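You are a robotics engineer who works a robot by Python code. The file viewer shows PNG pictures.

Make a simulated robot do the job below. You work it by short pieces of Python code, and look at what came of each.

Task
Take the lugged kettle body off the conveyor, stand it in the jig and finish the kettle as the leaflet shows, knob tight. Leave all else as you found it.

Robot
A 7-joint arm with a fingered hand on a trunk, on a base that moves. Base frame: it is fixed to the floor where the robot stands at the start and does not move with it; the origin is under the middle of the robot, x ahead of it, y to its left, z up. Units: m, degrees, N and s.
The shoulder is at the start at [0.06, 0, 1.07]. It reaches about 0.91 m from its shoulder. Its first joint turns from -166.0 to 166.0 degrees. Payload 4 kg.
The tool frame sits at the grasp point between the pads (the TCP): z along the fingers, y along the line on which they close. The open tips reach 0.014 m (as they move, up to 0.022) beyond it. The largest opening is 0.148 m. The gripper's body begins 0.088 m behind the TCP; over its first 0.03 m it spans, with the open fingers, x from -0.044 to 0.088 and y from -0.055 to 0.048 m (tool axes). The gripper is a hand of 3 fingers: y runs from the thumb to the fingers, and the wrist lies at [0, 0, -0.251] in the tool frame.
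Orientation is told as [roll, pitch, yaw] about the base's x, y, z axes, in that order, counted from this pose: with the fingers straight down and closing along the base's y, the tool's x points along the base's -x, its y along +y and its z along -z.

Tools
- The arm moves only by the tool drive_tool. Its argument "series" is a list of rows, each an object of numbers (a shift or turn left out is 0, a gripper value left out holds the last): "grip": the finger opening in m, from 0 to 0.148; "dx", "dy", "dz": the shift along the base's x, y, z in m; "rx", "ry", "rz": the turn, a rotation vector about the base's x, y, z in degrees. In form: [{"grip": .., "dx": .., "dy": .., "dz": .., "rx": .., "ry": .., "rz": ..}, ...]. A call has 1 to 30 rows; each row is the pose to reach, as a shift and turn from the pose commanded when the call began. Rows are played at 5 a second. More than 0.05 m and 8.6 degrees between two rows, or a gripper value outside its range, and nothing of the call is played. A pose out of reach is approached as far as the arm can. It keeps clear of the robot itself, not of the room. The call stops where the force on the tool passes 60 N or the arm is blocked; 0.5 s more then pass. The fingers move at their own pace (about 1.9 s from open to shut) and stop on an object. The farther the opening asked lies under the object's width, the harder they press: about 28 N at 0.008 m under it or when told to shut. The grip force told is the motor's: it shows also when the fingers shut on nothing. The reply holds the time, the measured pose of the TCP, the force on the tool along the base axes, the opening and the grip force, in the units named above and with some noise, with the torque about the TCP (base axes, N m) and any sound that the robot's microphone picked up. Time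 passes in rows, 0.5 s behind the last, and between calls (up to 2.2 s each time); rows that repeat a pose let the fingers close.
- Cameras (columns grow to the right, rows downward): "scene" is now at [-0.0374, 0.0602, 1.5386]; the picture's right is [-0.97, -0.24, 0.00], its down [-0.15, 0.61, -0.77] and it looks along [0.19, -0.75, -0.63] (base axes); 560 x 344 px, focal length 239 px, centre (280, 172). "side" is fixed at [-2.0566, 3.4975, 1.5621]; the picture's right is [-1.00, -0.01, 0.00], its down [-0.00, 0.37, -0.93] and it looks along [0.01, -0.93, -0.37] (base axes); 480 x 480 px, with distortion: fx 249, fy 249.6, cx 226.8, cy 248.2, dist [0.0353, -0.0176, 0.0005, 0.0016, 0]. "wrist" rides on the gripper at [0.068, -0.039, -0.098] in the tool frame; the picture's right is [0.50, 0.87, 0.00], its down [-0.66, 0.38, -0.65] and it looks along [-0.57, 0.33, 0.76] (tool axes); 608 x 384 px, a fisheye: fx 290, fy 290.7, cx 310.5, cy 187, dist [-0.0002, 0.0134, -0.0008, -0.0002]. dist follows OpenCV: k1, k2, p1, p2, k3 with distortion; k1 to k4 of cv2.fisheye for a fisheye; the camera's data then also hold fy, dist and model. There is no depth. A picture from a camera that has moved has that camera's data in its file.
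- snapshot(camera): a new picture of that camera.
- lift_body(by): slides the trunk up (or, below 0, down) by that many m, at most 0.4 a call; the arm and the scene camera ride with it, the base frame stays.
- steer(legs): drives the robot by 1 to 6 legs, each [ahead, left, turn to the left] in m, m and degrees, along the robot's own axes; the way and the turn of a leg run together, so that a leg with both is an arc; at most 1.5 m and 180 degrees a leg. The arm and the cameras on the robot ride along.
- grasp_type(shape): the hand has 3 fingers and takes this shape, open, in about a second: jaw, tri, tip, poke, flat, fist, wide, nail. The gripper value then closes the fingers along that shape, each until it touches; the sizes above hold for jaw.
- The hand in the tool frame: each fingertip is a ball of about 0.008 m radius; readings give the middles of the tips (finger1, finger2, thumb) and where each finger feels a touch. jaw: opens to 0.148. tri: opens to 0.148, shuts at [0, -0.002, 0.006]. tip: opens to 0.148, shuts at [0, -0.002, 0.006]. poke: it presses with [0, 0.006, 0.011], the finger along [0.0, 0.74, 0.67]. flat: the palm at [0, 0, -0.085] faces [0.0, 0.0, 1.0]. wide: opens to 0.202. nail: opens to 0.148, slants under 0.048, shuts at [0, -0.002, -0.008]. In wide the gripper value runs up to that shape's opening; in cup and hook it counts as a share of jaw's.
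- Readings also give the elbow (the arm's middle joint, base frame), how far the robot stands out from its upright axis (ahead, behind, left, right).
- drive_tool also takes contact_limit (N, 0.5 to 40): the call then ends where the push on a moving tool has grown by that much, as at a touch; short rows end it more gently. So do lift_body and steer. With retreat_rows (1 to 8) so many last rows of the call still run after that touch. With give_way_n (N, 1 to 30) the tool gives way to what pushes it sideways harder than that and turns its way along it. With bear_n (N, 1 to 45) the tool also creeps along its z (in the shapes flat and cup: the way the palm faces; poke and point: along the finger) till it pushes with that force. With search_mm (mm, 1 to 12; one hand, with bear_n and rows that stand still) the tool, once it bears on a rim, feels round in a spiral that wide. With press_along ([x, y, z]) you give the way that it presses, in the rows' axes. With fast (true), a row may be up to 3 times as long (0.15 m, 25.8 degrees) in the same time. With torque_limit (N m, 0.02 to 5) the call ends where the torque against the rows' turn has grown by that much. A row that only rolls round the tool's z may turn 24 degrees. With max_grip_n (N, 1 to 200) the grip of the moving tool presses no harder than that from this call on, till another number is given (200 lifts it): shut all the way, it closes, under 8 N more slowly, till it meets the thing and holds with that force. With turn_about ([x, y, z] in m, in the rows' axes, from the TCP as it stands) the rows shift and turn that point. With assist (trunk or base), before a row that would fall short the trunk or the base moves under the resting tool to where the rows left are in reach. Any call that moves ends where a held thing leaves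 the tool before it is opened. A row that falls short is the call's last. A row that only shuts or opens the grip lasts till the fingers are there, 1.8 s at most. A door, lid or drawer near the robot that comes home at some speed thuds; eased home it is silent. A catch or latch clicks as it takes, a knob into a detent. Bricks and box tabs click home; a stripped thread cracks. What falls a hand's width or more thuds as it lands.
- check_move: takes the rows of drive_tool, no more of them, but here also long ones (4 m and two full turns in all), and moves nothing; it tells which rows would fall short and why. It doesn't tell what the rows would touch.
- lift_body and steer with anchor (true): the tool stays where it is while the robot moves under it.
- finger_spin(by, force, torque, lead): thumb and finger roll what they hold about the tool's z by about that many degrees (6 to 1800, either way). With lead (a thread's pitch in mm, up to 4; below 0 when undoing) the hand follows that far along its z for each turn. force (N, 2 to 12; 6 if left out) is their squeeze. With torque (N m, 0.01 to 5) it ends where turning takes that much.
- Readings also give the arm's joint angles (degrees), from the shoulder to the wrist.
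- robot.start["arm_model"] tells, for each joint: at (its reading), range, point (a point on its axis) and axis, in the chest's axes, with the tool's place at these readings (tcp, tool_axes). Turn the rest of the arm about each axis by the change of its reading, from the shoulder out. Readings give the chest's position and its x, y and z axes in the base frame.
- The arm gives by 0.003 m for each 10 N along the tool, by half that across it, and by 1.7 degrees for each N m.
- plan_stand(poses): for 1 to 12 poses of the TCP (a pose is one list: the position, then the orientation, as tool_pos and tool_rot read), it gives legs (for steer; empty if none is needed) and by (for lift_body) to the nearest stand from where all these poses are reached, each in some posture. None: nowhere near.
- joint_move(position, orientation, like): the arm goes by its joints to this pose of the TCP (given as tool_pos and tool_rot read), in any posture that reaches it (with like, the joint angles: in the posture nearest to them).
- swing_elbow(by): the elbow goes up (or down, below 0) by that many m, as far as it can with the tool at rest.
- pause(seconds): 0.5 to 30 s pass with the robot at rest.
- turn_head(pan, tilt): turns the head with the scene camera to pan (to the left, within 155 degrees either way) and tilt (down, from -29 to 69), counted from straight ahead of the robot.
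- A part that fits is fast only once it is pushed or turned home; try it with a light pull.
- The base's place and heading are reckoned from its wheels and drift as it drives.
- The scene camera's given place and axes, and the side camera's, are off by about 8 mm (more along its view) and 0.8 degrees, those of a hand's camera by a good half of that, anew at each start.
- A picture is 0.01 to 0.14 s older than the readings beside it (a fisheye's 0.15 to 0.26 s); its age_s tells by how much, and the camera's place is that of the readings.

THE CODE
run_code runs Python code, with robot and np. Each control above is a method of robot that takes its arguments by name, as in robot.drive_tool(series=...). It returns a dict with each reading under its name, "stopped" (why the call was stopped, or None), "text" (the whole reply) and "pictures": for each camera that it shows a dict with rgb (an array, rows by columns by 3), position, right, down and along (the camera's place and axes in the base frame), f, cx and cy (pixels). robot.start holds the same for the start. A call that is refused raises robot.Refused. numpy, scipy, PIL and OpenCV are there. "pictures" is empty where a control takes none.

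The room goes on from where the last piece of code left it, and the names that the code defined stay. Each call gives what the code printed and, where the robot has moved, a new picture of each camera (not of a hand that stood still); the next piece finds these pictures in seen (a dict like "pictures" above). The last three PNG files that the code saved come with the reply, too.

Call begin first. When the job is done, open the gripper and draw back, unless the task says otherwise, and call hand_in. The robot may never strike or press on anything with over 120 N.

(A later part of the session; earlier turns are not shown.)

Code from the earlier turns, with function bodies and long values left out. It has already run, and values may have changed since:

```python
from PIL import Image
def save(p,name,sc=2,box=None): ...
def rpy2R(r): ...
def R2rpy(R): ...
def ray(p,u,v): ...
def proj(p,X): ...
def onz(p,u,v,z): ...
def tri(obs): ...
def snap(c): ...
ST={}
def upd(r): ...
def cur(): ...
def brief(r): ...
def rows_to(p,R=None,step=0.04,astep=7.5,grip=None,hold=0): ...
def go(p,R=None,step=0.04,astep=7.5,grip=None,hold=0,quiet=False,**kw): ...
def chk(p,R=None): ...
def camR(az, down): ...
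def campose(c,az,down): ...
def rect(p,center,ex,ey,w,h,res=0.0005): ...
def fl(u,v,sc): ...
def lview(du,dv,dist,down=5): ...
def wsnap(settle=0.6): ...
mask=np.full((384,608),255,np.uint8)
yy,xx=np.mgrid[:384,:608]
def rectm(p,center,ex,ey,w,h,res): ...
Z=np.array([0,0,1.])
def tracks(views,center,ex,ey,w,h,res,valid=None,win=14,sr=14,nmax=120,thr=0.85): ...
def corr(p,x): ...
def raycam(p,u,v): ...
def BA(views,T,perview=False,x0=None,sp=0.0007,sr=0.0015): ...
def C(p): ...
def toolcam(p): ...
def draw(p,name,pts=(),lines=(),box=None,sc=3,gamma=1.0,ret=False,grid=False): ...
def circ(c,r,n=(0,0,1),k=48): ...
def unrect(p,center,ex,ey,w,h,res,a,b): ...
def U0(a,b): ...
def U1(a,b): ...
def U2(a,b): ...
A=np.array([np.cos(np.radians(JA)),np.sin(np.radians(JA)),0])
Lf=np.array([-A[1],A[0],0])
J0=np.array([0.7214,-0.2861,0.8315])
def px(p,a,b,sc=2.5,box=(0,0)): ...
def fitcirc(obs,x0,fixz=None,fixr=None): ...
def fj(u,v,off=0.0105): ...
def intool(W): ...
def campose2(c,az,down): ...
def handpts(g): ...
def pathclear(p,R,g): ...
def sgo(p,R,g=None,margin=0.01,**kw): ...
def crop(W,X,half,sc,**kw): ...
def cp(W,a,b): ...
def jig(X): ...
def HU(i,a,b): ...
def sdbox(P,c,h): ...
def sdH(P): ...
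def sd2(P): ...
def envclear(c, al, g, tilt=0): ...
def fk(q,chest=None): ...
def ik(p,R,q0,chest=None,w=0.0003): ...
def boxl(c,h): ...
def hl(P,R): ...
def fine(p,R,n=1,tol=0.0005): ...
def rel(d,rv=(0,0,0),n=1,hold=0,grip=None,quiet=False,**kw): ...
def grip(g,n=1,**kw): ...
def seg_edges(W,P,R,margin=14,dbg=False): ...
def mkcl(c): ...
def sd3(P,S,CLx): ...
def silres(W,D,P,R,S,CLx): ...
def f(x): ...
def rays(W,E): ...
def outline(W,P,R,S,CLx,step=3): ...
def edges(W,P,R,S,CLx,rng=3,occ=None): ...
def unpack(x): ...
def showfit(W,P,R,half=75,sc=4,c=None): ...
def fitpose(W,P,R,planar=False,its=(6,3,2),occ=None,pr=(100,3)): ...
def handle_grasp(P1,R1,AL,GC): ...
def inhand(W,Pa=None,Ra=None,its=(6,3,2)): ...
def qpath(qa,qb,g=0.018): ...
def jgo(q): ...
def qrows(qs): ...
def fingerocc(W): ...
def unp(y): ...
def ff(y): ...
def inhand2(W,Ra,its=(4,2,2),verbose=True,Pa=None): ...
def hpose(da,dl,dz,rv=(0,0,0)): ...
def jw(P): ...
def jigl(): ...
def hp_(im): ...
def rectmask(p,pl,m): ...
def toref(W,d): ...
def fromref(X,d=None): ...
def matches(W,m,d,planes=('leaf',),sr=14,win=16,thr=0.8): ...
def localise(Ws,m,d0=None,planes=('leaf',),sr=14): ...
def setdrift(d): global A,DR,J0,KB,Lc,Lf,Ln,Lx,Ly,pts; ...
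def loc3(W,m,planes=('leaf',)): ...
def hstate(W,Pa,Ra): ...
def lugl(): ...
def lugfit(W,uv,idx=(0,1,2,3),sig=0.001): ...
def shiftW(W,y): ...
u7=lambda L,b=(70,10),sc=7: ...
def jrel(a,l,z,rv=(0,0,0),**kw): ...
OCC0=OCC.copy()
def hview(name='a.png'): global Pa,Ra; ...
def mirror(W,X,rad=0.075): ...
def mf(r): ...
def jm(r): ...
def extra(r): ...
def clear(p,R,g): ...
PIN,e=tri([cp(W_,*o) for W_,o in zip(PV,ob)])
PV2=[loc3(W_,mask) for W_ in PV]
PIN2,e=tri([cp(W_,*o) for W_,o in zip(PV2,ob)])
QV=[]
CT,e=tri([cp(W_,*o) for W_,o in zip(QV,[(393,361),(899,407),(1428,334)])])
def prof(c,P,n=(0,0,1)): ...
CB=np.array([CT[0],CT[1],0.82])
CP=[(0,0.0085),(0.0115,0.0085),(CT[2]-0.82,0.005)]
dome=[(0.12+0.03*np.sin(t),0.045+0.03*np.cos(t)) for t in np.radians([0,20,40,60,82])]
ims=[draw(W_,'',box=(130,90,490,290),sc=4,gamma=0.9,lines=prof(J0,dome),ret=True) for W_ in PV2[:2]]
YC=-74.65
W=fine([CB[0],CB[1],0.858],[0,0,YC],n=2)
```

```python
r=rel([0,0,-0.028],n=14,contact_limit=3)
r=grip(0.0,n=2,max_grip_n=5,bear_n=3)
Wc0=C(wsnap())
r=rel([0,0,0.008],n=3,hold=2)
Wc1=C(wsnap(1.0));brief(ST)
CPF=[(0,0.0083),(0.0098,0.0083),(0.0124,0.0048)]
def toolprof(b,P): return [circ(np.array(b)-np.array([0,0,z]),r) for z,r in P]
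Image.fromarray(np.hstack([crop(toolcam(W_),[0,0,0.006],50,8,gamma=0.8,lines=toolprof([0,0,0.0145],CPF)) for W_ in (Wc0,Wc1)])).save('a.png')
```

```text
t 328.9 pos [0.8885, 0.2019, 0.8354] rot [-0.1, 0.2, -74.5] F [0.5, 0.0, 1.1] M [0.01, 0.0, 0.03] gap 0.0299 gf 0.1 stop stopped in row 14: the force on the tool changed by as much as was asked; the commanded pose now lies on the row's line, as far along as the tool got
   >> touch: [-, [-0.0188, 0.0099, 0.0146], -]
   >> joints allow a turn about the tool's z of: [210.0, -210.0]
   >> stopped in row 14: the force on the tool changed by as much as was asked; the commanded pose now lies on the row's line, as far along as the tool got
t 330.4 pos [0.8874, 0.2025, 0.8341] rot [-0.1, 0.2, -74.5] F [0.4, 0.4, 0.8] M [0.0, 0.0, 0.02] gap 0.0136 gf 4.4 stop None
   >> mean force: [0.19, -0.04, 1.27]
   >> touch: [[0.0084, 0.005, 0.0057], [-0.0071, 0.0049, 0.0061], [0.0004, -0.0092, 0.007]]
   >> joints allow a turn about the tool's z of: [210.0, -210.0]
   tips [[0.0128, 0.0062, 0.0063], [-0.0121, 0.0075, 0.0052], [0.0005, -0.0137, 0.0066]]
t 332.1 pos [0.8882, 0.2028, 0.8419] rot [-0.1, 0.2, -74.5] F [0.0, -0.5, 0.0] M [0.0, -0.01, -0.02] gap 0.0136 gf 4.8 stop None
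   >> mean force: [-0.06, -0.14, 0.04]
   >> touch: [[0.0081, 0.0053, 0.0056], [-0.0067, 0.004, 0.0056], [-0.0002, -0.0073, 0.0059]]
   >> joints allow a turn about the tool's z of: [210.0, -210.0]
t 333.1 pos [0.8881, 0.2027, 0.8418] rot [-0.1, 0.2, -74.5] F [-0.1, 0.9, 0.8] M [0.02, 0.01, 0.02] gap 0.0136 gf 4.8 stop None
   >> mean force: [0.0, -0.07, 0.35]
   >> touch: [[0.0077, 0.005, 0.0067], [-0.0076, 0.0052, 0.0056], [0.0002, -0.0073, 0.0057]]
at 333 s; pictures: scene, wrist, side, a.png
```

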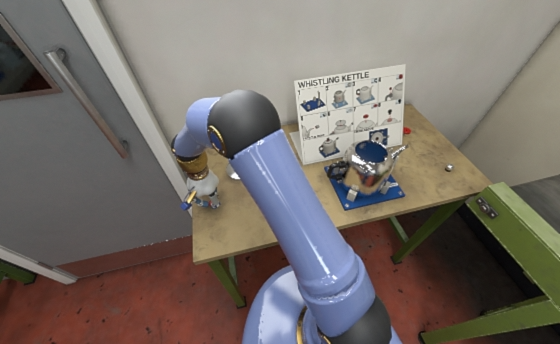

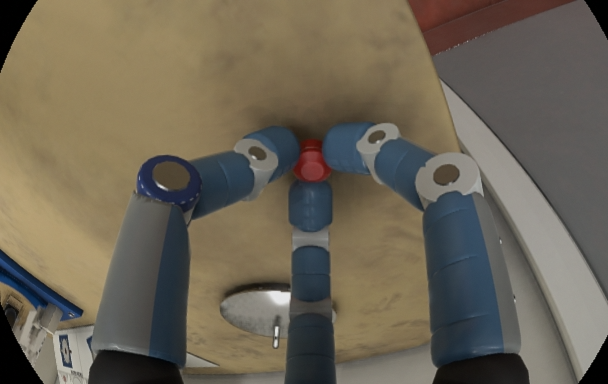

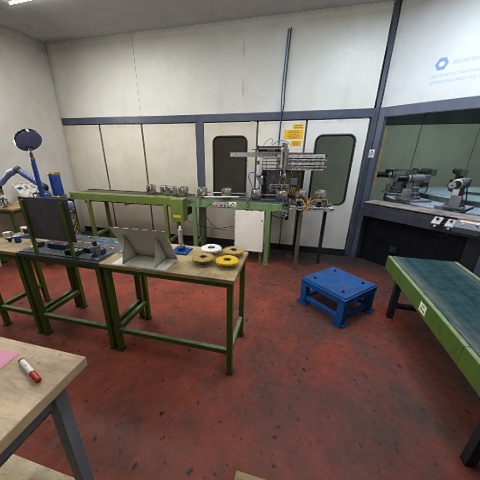

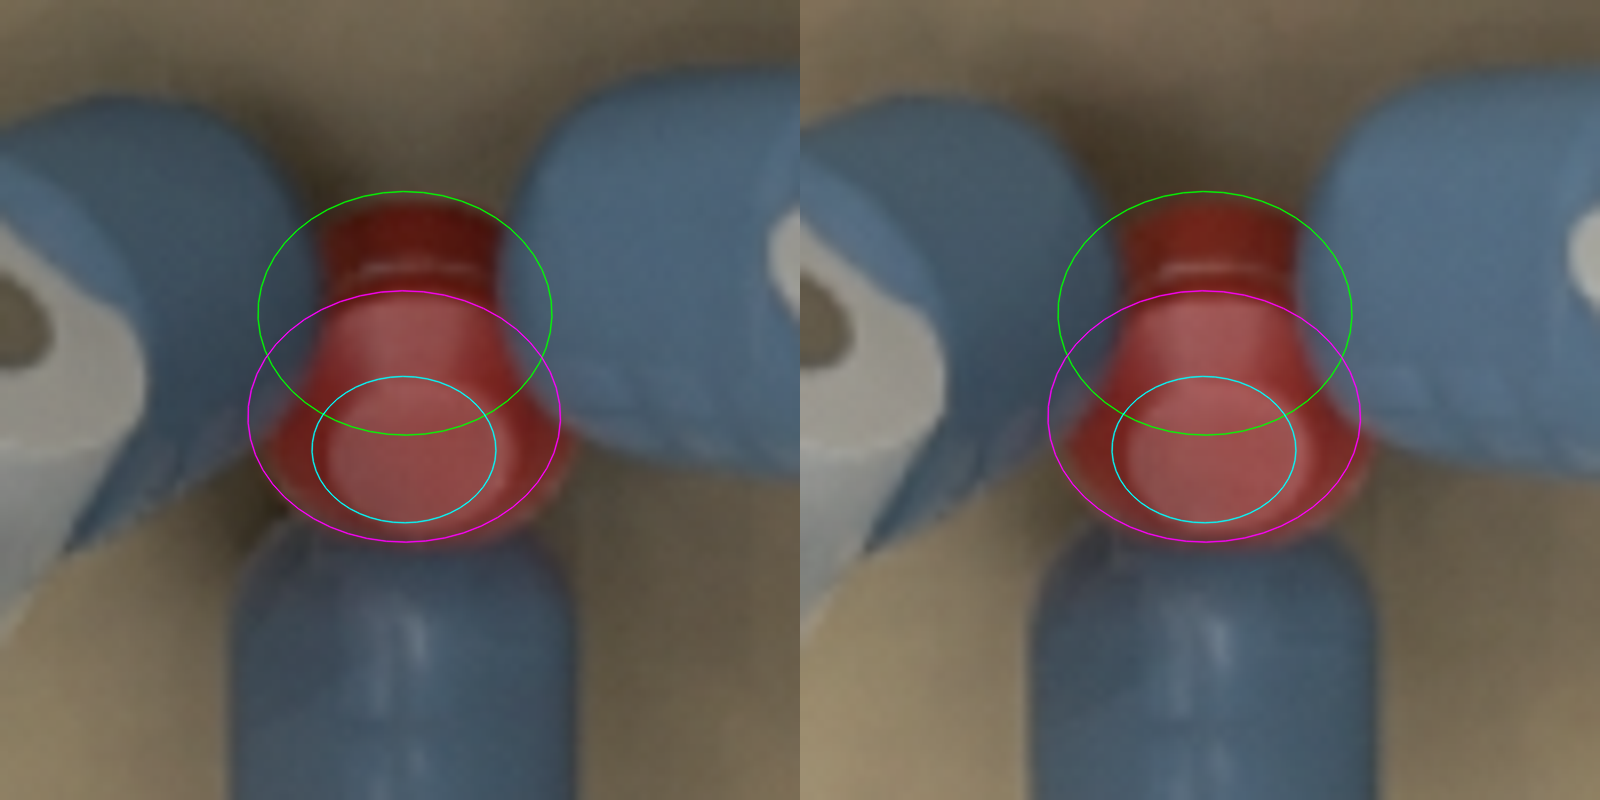

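```python
T=toolcam(Wc1);_=crop(T,[0,0,0.006],50,8)
capT=onz(*cp(T,418,457),0.002);print(capT)
Rc_=rpy2R([0,0,YC]);capB=np.array([capT[0],capT[1],0.0143])
PINw=(PIN+jw(jig(PIN2)))/2;print(PINw,jig(PINw))
def cpose(h): return PINw+[0,0,h]-Rc_@capB
rel([0,0,0.03],n=3,quiet=True)
sgo(jw([0.01,0.30,0.17]),Rc_,step=0.03,quiet=True)
sgo(cpose(0.035),Rc_,step=0.03,quiet=True)
go(cpose(0.009),Rc_,step=0.01,quiet=True)
W=fine(cpose(0.009),Rc_,n=1)
mC=(255*(1-OCC0)).astype('uint8');mC[np.hypot(xx-310.5,yy-187)>310]=0
W2=loc3(W,mC)
def pinl(): return [circ(PINw,0.0035),circ(PINw-[0,0,0.007],0.0035),jw(boxl((0,0.0876,0.1227),(0.0098,0.0096,0)))]
Image.fromarray(np.hstack([crop(W_,PINw,50,8,gamma=0.55,lines=pinl()+[circ(W_['tp']+W_['tR']@capB,0.0083)]) for W_ in (W,W2)])).save('a.png')
print(jig(W['tp']+W['tR']@capB)-jig(PINw),jig(W2['tp']+W2['tR']@capB)-jig(PINw))
```

```text
[0.0001 0.0008 0.002 ]
[ 0.7464 -0.1954  0.9616] [0.0003 0.09   0.1297]
fine err mm [-0.5  0.1 -0.6] [ 0.1 -0.2 -0. ]
loc n 112 med 0.06 extra [ 0.23  0.73 -0.76]
[ 0.0005 -0.      0.0096] [0.0005 0.0007 0.0088]
at 341 s; pictures: scene, wrist, side, a.png
```

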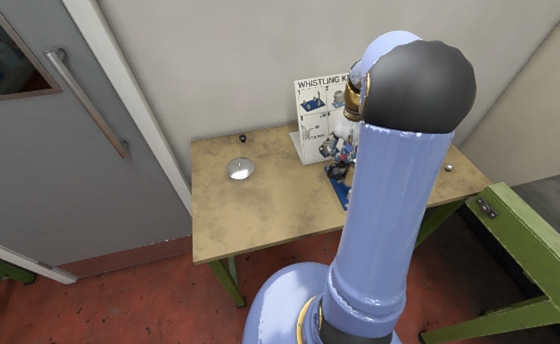

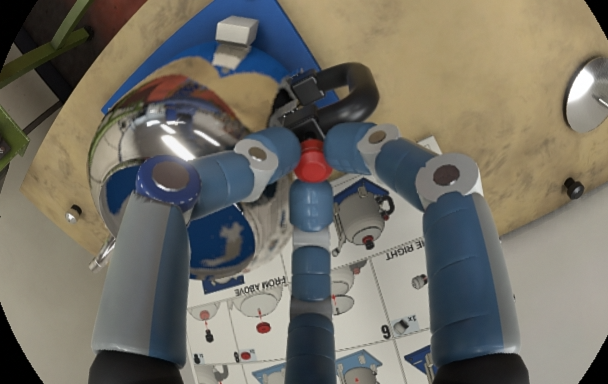

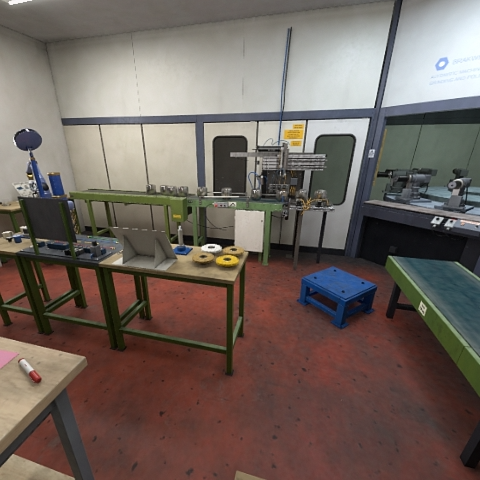

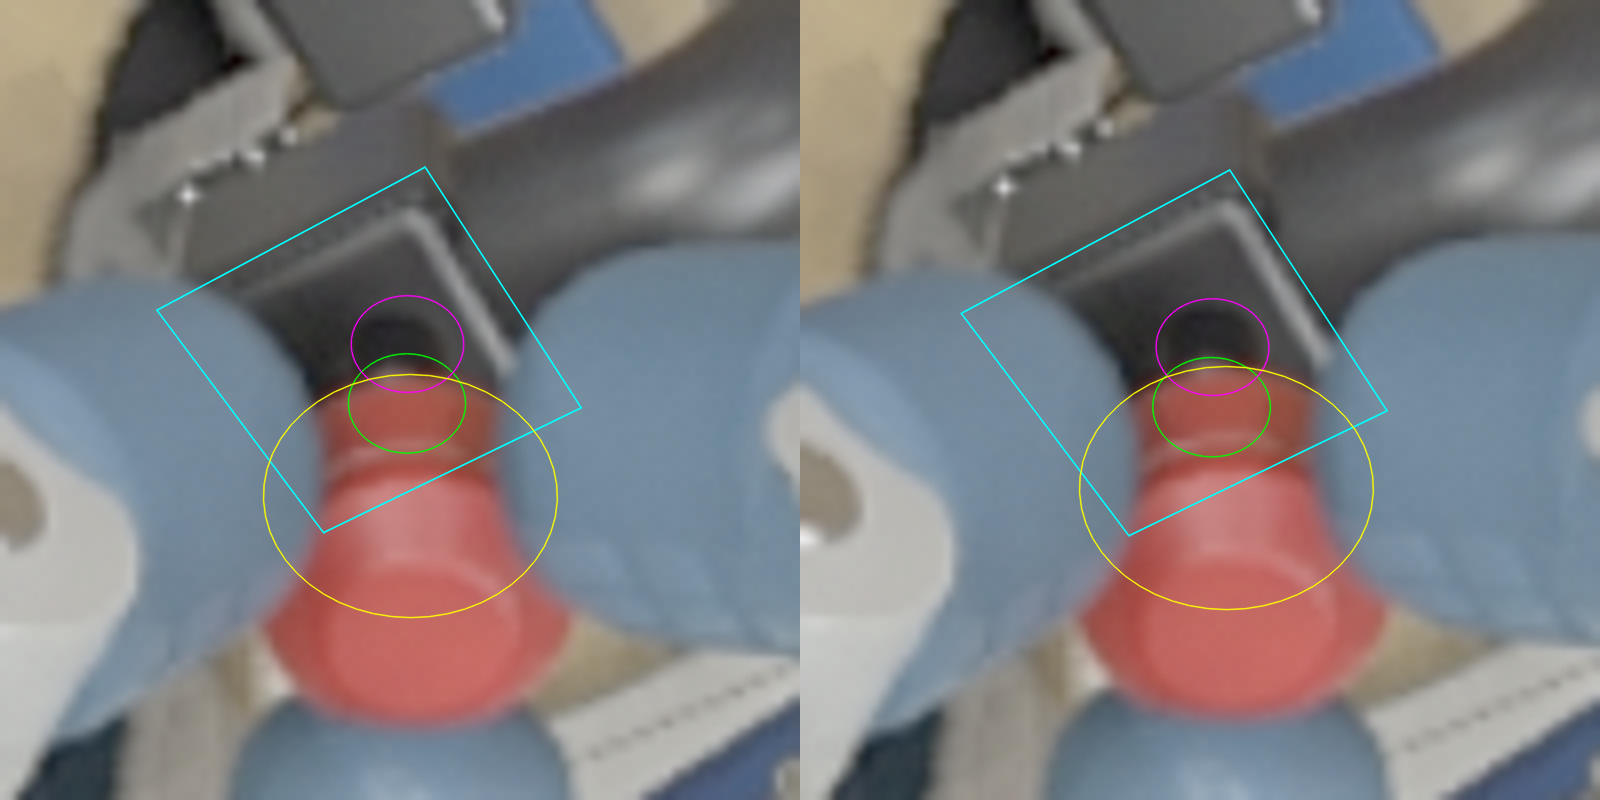

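```python
jrel(-0.5,-0.7,-6.0,n=3,hold=1,quiet=True)
tot=6.0
for i in range(12):
    r=jrel(0,0,-1.0,n=1,hold=3,quiet=True);tot+=1;F=mf(r);print(tot,r['tool_pos'],np.round(F,2),r['finger_gap'],extra(r))
    if np.linalg.norm(F)>1.5 or r['stopped']: break
W=C(wsnap());W2=loc3(W,mC);print(jig(W2['tp']+W2['tR']@capB)-jig(PINw))
Image.fromarray(crop(W2,PINw,50,8,gamma=0.55,lines=pinl()+[circ(W2['tp']+W2['tR']@capB,0.0083)])).save('a.png')
```

```text
7.0 [0.7448, -0.1965, 0.9773] [ 0.18 -0.03 -0.14] 0.0138 []
8.0 [0.7446, -0.198, 0.9764] [ 0.21 -0.25 -0.22] 0.0138 []
9.0 [0.7447, -0.1957, 0.9758] [0.02 0.06 0.14] 0.0138 []
10.0 [0.7448, -0.1957, 0.9755] [-0.15  0.06 -0.37] 0.0134 []
11.0 [0.7449, -0.1961, 0.9745] [ 0.05 -0.18 -0.25] 0.0134 []
12.0 [0.7459, -0.1966, 0.9732] [ 0.1   0.02 -0.3 ] 0.0137 []
13.0 [0.7453, -0.1965, 0.9721] [-0.07  0.03  0.25] 0.0137 []
14.0 [0.7453, -0.1965, 0.9722] [ 0.25 -0.07 -0.03] 0.0137 []
15.0 [0.7452, -0.1967, 0.9698] [-0.38 -0.36  0.05] 0.0137 []
16.0 [0.7453, -0.1966, 0.9686] [0.21 0.24 0.11] 0.0137 []
17.0 [0.7456, -0.1966, 0.9682] [0.48 0.07 2.44] 0.0138 []
loc n 83 med 0.06 extra [-0.73  0.16  0.48]
[-0.0003 -0.0005 -0.0069]
at 353 s; pictures: scene, wrist, side, a.png
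```

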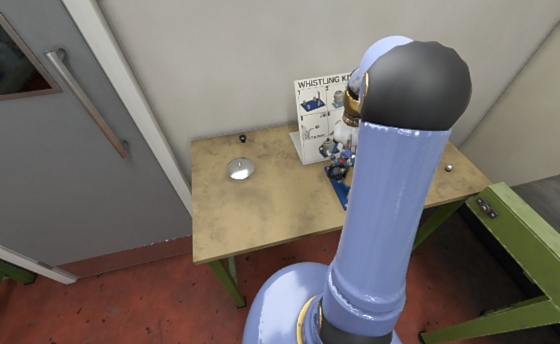

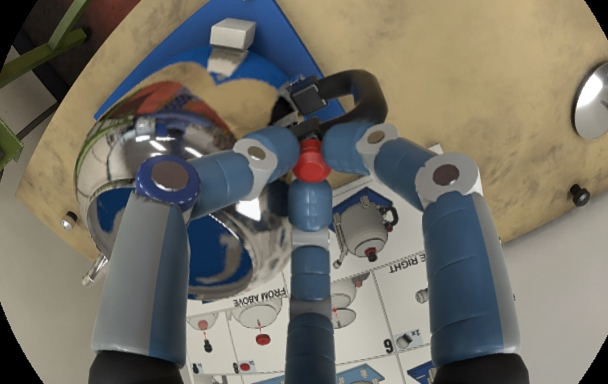

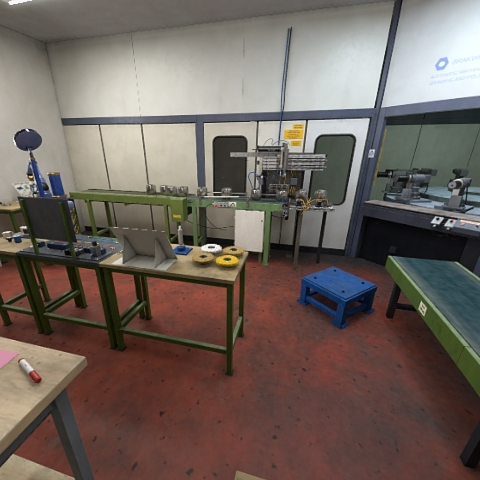

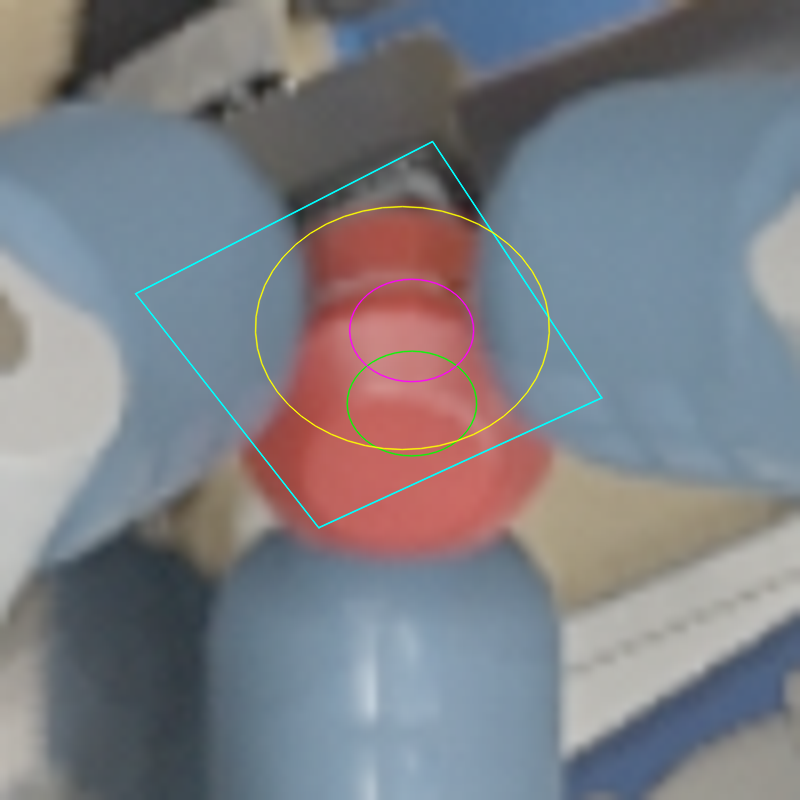

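```python
for i in range(5):
    r=jrel(0,0,-0.6,n=1,hold=3,quiet=True);F=mf(r);ex=extra(r);print(r['tool_pos'],np.round(F,2),r['finger_gap'],ex,[l for l in r['text'].split('\n') if l.startswith('touch')])
    if F[2]>8 or r['stopped'] or any('snap' in e for e in ex): break
```

```text
[0.7456, -0.1965, 0.9682] [0.42 0.48 2.58] 0.0138 [] ['touch: [[0.0082, 0.0039, 0.0058], [-0.0095, 0.0049, 0.0085], [0.0001, -0.008, 0.0059]]']
[0.7458, -0.1974, 0.9678] [1.23 0.75 5.77] 0.0145 [] ['touch: [[0.0081, 0.0054, 0.0064], [-0.0094, 0.0038, 0.0094], [-0.0004, -0.0082, 0.0057]]']
[0.7458, -0.1974, 0.9678] [2.01 1.03 5.95] 0.0145 [] ['touch: [[0.0079, 0.0063, 0.0059], [-0.0091, 0.0038, 0.0105], [-0.0002, -0.0081, 0.0066]]']
[0.7462, -0.1971, 0.9675] [1.53 0.21 7.6 ] 0.0143 [] ['touch: [[0.008, 0.0049, 0.0054], [-0.01, 0.0042, 0.0095], [0.0002, -0.0078, 0.0055]]']
[0.7458, -0.1973, 0.9676] [2.05 0.59 8.52] 0.0143 [] ['touch: [[0.008, 0.0052, 0.0057], [-0.0109, 0.0045, 0.0106], [0.0, -0.0078, 0.0061]]']
at 357 s; pictures: scene, wrist, side
```

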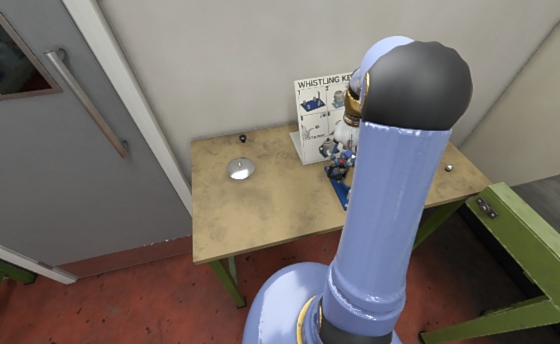

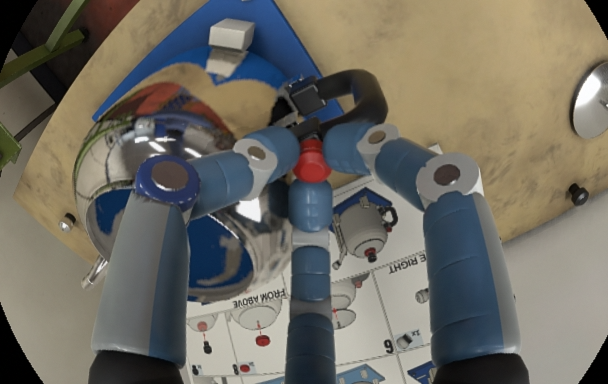

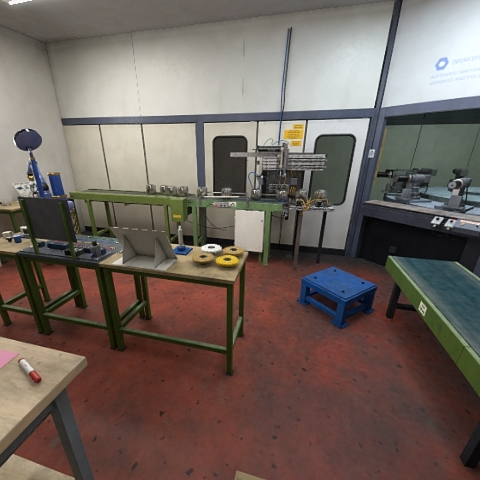

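```python
jrel(0,0,3.0,n=2,hold=2)
grip(0.021)
jrel(0,0,25,n=5,quiet=True)
W=C(wsnap());W2=loc3(W,mC)
CS=PINw-[0,0,0.007]
Image.fromarray(crop(W2,PINw,50,8,gamma=0.6,lines=prof(CS,CPF))).save('a.png')
grip(0.0,max_grip_n=20)
```

```text
t 358.0 pos [0.7459, -0.197, 0.968] rot [0.0, 0.4, -74.5] F [0.8, 1.0, 2.7] M [-0.01, -0.03, 0.0] gap 0.0143 gf 5.0 stop None
   >> mean force: [0.54, 0.49, 3.43]
   >> touch: [[0.0082, 0.0047, 0.0064], [-0.0096, 0.0042, 0.0096], [0.0003, -0.0081, 0.0056]]
   >> joints allow a turn about the tool's z of: [280.0, -170.0]
t 359.0 pos [0.7455, -0.197, 0.9676] rot [-0.1, 0.4, -74.5] F [-0.5, -0.3, 1.1] M [-0.03, -0.01, -0.03] gap 0.0201 gf 0.1 stop None
   >> mean force: [0.04, 0.11, 2.74]
   >> touch: [[0.013, 0.0089, 0.0141], [-0.014, 0.0026, 0.0133], -]
   >> joints allow a turn about the tool's z of: [280.0, -170.0]
   tips [[0.0149, 0.0082, 0.0048], [-0.0139, 0.0082, 0.0053], [-0.0002, -0.0175, 0.0055]]
loc n 116 med 0.07 extra [-0.26  0.59 -0.31]
t 362.3 pos [0.7454, -0.1961, 0.9932] rot [-0.1, 0.4, -74.5] F [0.6, -0.6, 0.0] M [-0.02, -0.04, -0.01] gap 0.0 gf 19.8 stop None
   >> mean force: [0.1, 0.16, -0.06]
   >> joints allow a turn about the tool's z of: [280.0, -170.0]
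   tips [[0.006, 0.0034, 0.0059], [-0.0049, 0.004, 0.0057], [0.0004, -0.0063, 0.0059]]
at 362 s; pictures: scene, wrist, side, a.png
```

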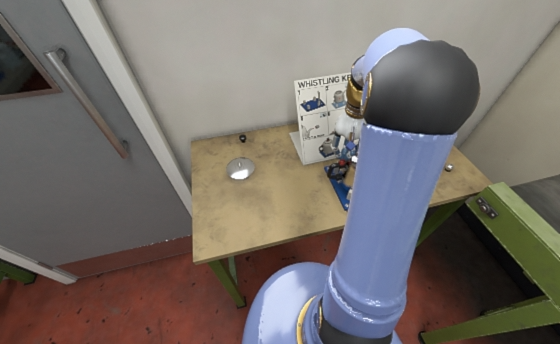

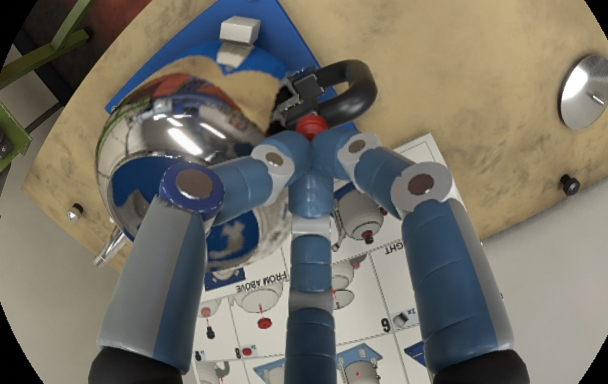

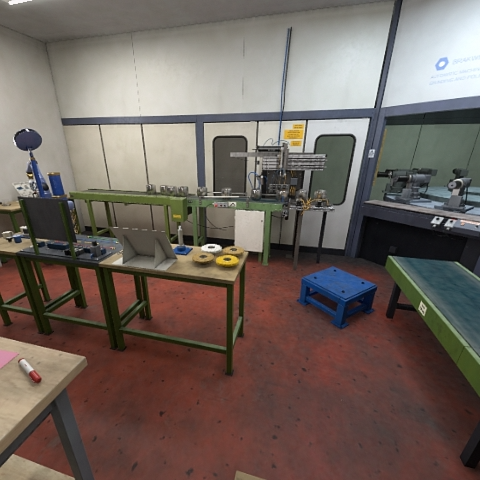

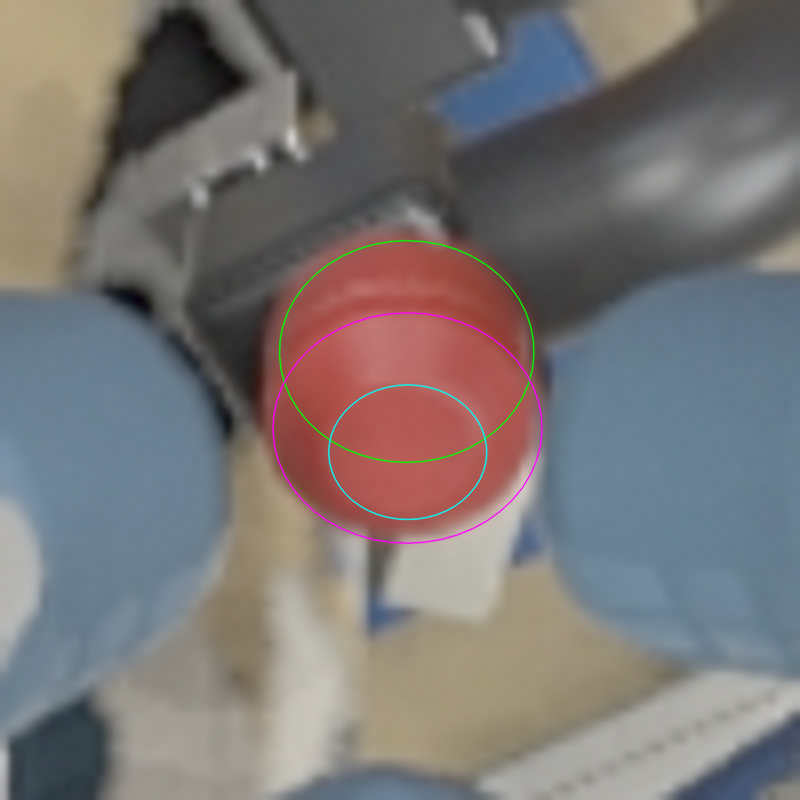

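```python
r=jrel(0,0,-18,n=12,contact_limit=2)
for i in range(10):
    r=jrel(0,0,-0.8,n=1,hold=3,quiet=True);F=mf(r);ex=extra(r);print(r['tool_pos'],np.round(F,2),r['finger_gap'],ex,[l for l in r['text'].split('\n') if l.startswith('touch')])
    if F[2]>8.5 or r['stopped'] or any('snap' in e for e in ex): break
```

```text
t 364.6 pos [0.7449, -0.1967, 0.9823] rot [-0.1, 0.4, -74.5] F [0.5, 0.5, 1.5] M [0.03, 0.0, -0.01] gap 0.0 gf 20.3 stop stopped in row 9: the force on the tool changed by as much as was asked; the commanded pose now lies on the row's line, as far along as the tool got
   >> joints allow a turn about the tool's z of: [280.0, -170.0]
   >> stopped in row 9: the force on the tool changed by as much as was asked; the commanded pose now lies on the row's line, as far along as the tool got
[0.745, -0.1967, 0.9822] [0.1  0.04 2.4 ] 0.0 [] []
[0.745, -0.1967, 0.9822] [ 0.15 -0.17  3.27] 0.0 [] []
[0.745, -0.1966, 0.9821] [ 0.   -0.05  5.87] 0.0 [] []
[0.7452, -0.1963, 0.9819] [0.12 0.76 7.67] 0.0 [] []
[0.7463, -0.1958, 0.9801] [0.26 1.31 9.62] 0.0 ['heard: snap'] []
at 369 s; pictures: scene, wrist, side
```

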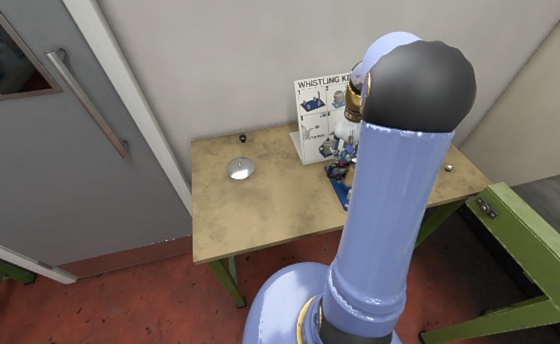

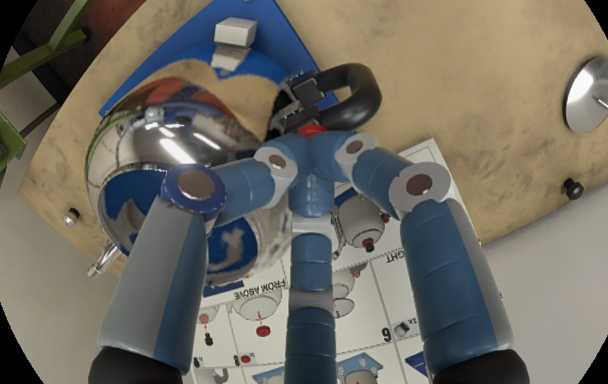

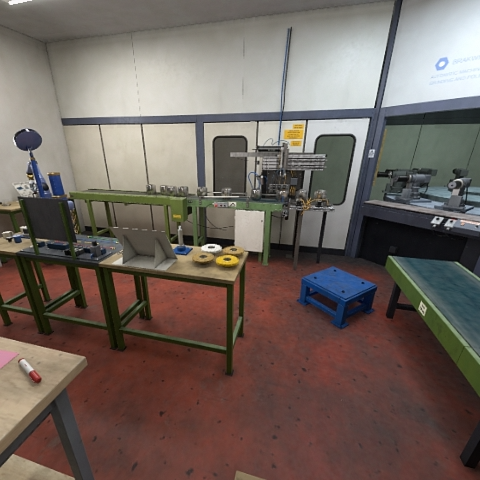

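```python
jrel(0,0,12,n=3,quiet=True);jrel(0,20,40,n=2,quiet=True);grip(0.148,max_grip_n=20)
W=C(wsnap());Image.fromarray(crop(W,PINw,70,6,gamma=0.7)).save('a.png')
sgo(jw([-0.02,0.10,0.29]),[0,0,-75],quiet=True)
b=np.array(ST['robot x, y, heading']);print(jig([b[0],b[1],0]))
r=upd(robot.steer(legs=[[-0.005,-0.28,0]]));brief(r);b=np.array(ST['robot x, y, heading']);print(jig([b[0],b[1],0]),ST['stands out'])
W=C(wsnap());dd=localise([W],mask,sr=22)
```

```text
t 372.3 pos [0.7494, -0.1768, 1.0302] rot [-0.1, 0.4, -74.5] F [-0.8, 0.1, -0.3] M [0.05, 0.0, 0.0] gap 0.1479 gf 0.1 stop None
   >> mean force: [-0.07, 0.26, -0.16]
   >> joints allow a turn about the tool's z of: [280.0, -120.0]
   tips [[0.0712, 0.0412, 0.0064], [-0.0713, 0.0397, 0.0059], [0.0003, -0.0814, 0.0055]]
[-0.4625  0.2668 -0.8319]
t 376.3 pos [0.6586, -0.4576, 1.1222] rot [-0.1, 0.0, -74.9] F [-0.1, -0.6, 0.0] M [0.0, 0.0, 0.0] gap 0.1479 gf 0.0 stop None
[-0.4643 -0.0194 -0.8319] [0.521, 0.349, 0.321, 0.302]
n [185] med px 0.06 drift mm [-1.22  1.28 -0.75] deg -0.19
at 377 s; pictures: scene, wrist, side, a.png
```

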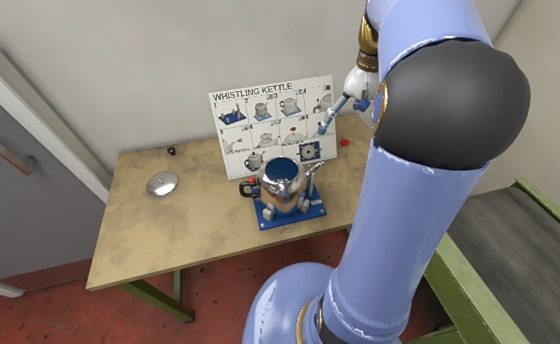

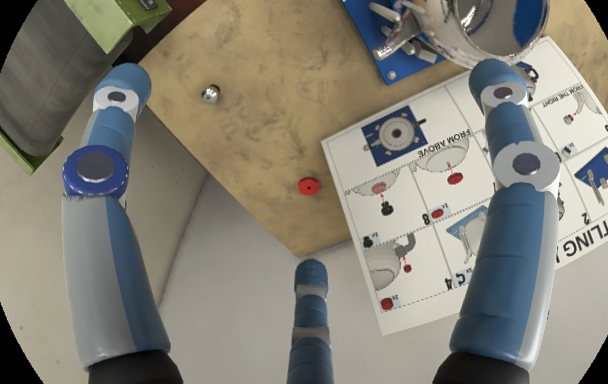

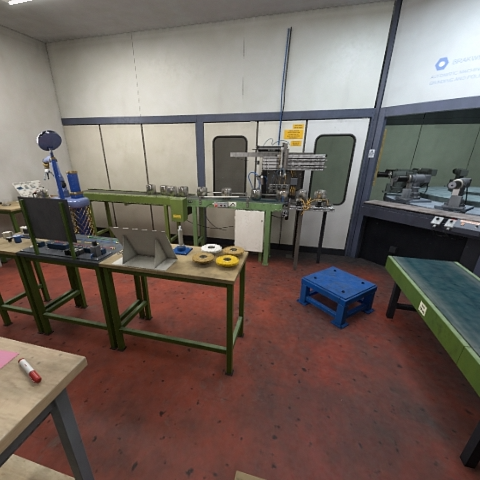

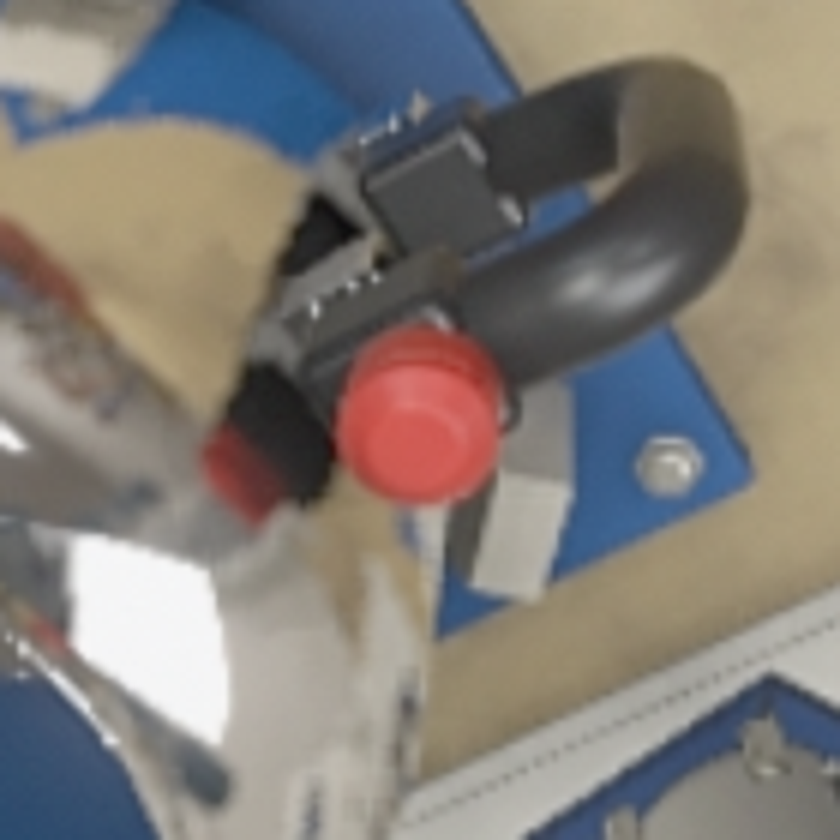

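```python
setdrift(dd)
SP=jw([0,-0.128,0.147]);SV=[]
for off,az,dn in [(-0.13*A-0.02*Lf+0.10*Z,-14.6,15),(-0.07*A-0.10*Lf+0.10*Z,40,20),(-0.13*Lf+0.10*Z,75.4,15)]:
    p,R=campose2(SP+off,az,dn);c=clear(p,R,0.148);print(jig(p),R2rpy(R),min(c.values()))
    if az>70: print(ST['joint angles']); chk(p,R)
    sgo(p,R,quiet=True,margin=0.008);SV.append(C(wsnap()));print(ST['joint angles'],SV[-1]['tp']-p)
dd=localise(SV+[W],mask)
Image.fromarray(np.hstack([crop(W_,SP+0.01*Lf-0.005*Z,50,6,gamma=0.8,pts=[SP]) for W_ in SV])).save('a.png')
```

```text
[-0.0162 -0.1485  0.2106] [ 18.5594 -29.2308 -48.7928] 0.0385
[17.6, -6.9, -12.2, 131.9, 32.6, 28.3, -115.4] [ 0.0002 -0.0008 -0.0009]
[-0.0058 -0.1385  0.2008] [ 15.4599 -25.0596   7.2225] 0.0706
[20.0, 11.6, -17.8, 110.4, 36.5, 64.3, -169.4] [-0.0013  0.0005 -0.0001]
[ 0.0005 -0.1442  0.2106] [ 18.5594 -29.2308  41.2072] 0.0747
[20.0, 11.6, -17.8, 110.4, 36.5, 64.3, -169.4]
every row is in reach
fingertips at the last pose, as now bent (base frame): [[0.611, -0.44, 1.016], [0.704, -0.358, 1.085], [0.749, -0.474, 1.016]]
[69.5, 34.4, 50.2, 88.9, 6.1, 81.1, -173.1] [ 0.0004 -0.0006  0.0013]
n [322, 321, 104, 185] med px 0.22 drift mm [-2.02  1.65  0.35] deg -0.15
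at 384 s; pictures: scene, wrist, side, a.png
```

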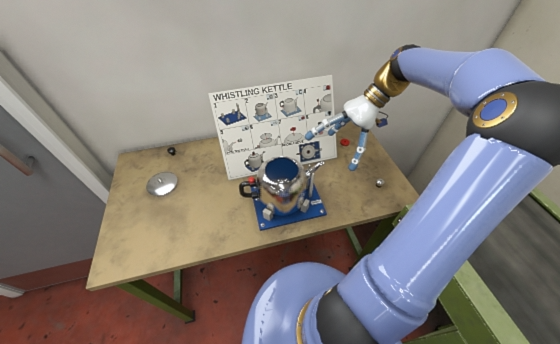

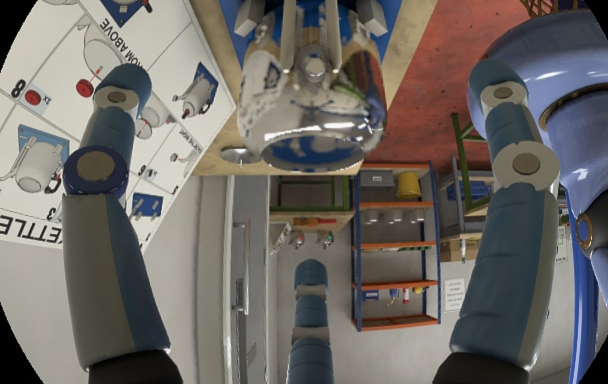

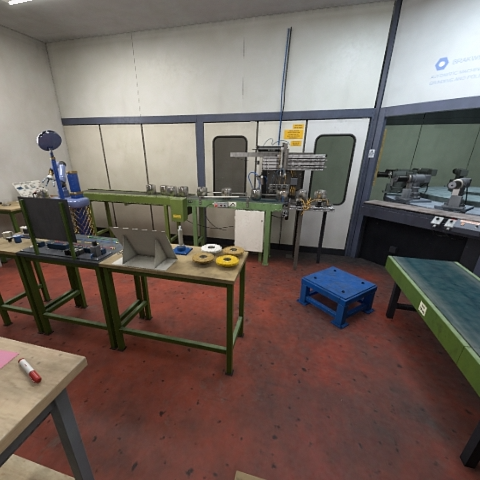

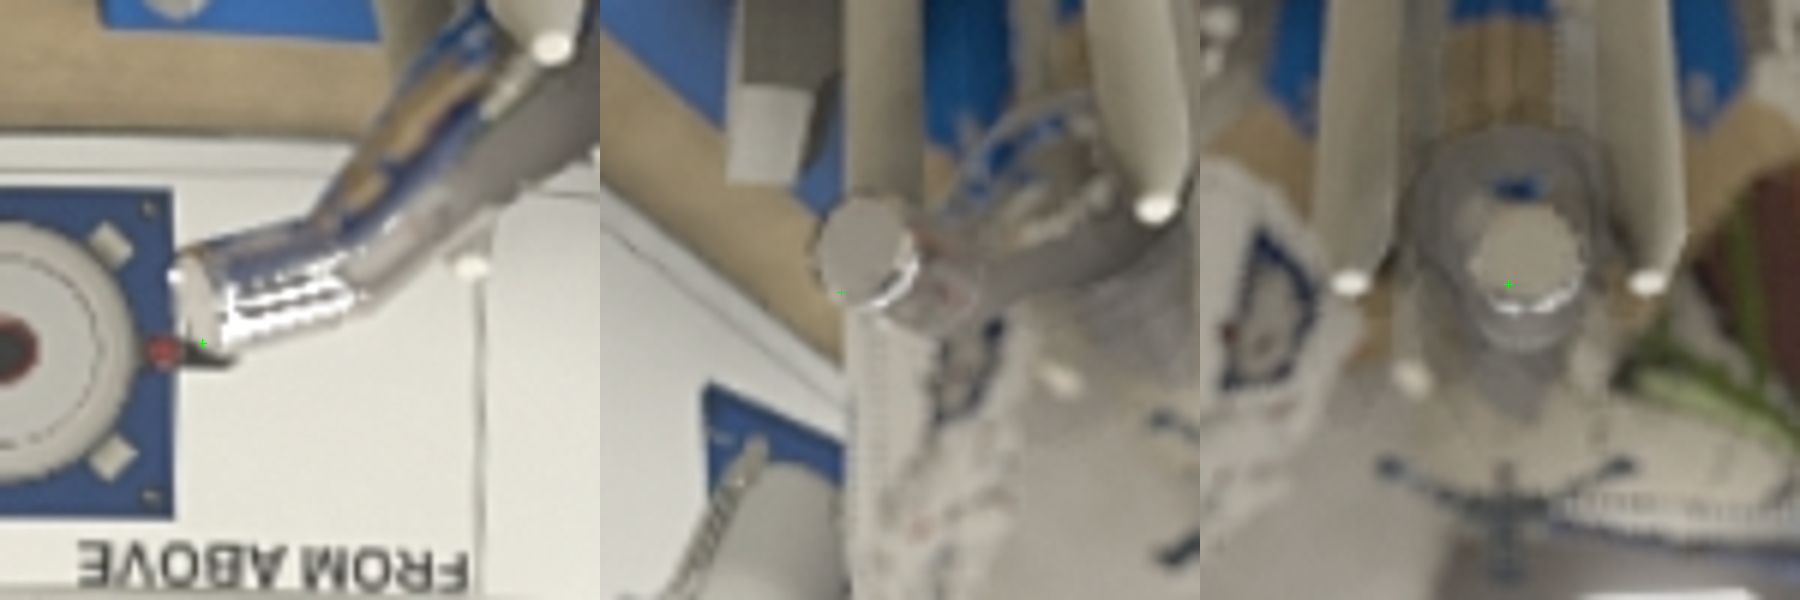

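```python
setdrift(dd)
SV2=[loc3(W_,mask) for W_ in SV]
for a_,b_ in zip(SV,SV2): b_['box']=a_['box'];b_['sc']=a_['sc']
SP,e=tri([cp(W_,*o) for W_,o in zip(SV2,[(198,300),(862,250),(1526,254)])]);print(SP,jig(SP),e)
def ona(p,u,v,a):
    o,d=ray(p,u,v);return o+d*(a-(o-J0)@A)/(d@A)
for nm,(q1,q2) in dict(low=((190,246),(305,217)),up=((222,351),(365,312))).items():
    X1=jig(ona(*cp(SV2[0],*q1),jig(SP)[0]));X2=jig(ona(*cp(SV2[0],*q2),jig(SP)[0]));d=X1-X2;print(nm,X1,X2,np.degrees(np.arctan2(d[2],-d[1])))
def sax(el,az=0): return np.cos(np.radians(el))*(-Lf*np.cos(np.radians(az))+A*np.sin(np.radians(az)))+np.sin(np.radians(el))*Z
ims=[]
for W_ in SV2:
    n=sax(20);ims.append(crop(W_,SP-0.006*n,30,10,gamma=0.8,lines=[circ(SP,0.005,n),circ(SP-0.014*n,0.0055,n),[SP,SP-0.014*n]]))
Image.fromarray(np.hstack(ims)).save('a.png')
WH=onz(W,211,94,0.835);print(jig(WH))
```

```text
loc n 321 med 0.08 extra [-0.66  0.43 -0.06]
loc n 317 med 0.08 extra [-0.45 -0.27  0.68]
loc n 100 med 0.07 extra [-0.33 -0.73 -0.07]
[ 0.6888 -0.4107  0.9751] [-0.0028 -0.1277  0.1439] [0.3, 0.6, 0.4]
low [-0.0028 -0.1281  0.1372] [-0.0028 -0.1166  0.1327] 21.097526754753055
up [-0.0028 -0.126   0.1498] [-0.0028 -0.112   0.1444] 21.25811559635846
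[-0.0276 -0.3455  0.0039]
at 384 s; pictures: a.png
```

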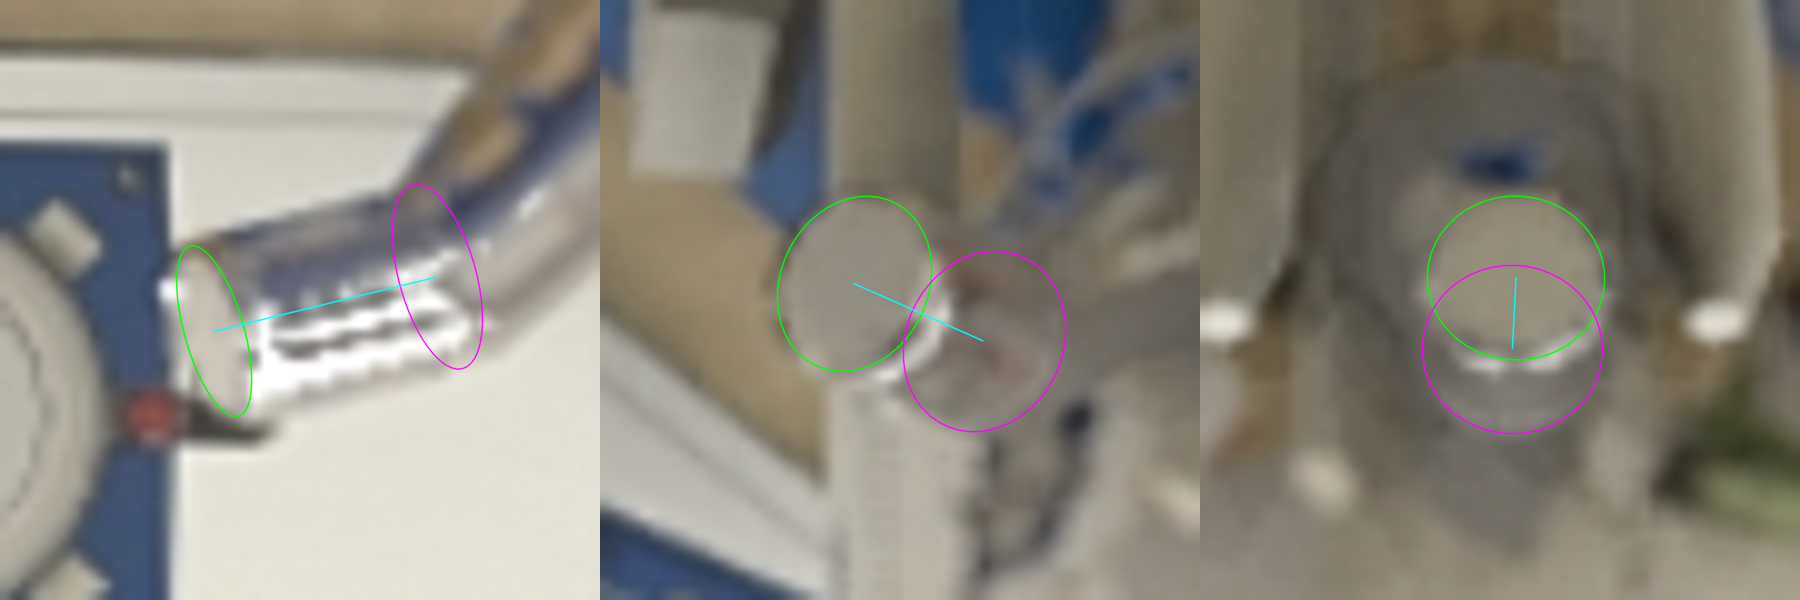

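```python
sgo(jw([-0.03,-0.30,0.22]),[0,0,10],quiet=True);print(ST['joint angles'])
WV=[]
for y_ in (10,-70,-150):
    sgo(WH+[0,0,0.055],[0,0,y_],quiet=True);WV.append(C(wsnap()));print(ST['joint angles'])
Image.fromarray(np.hstack([crop(W_,WH,50,6,gamma=0.8,pts=[WH]) for W_ in WV])).save('a.png')
```

```text
[66.5, 24.8, 38.2, 87.5, -15.8, 73.2, -139.9]
[64.2, 40.2, 31.0, 92.7, -24.4, 53.9, -138.3]
[52.6, 37.1, 13.7, 92.8, -10.5, 51.2, -68.7]
[38.5, 36.4, -5.6, 93.0, 4.3, 50.7, 0.7]
at 394 s; pictures: scene, wrist, side, a.png
```

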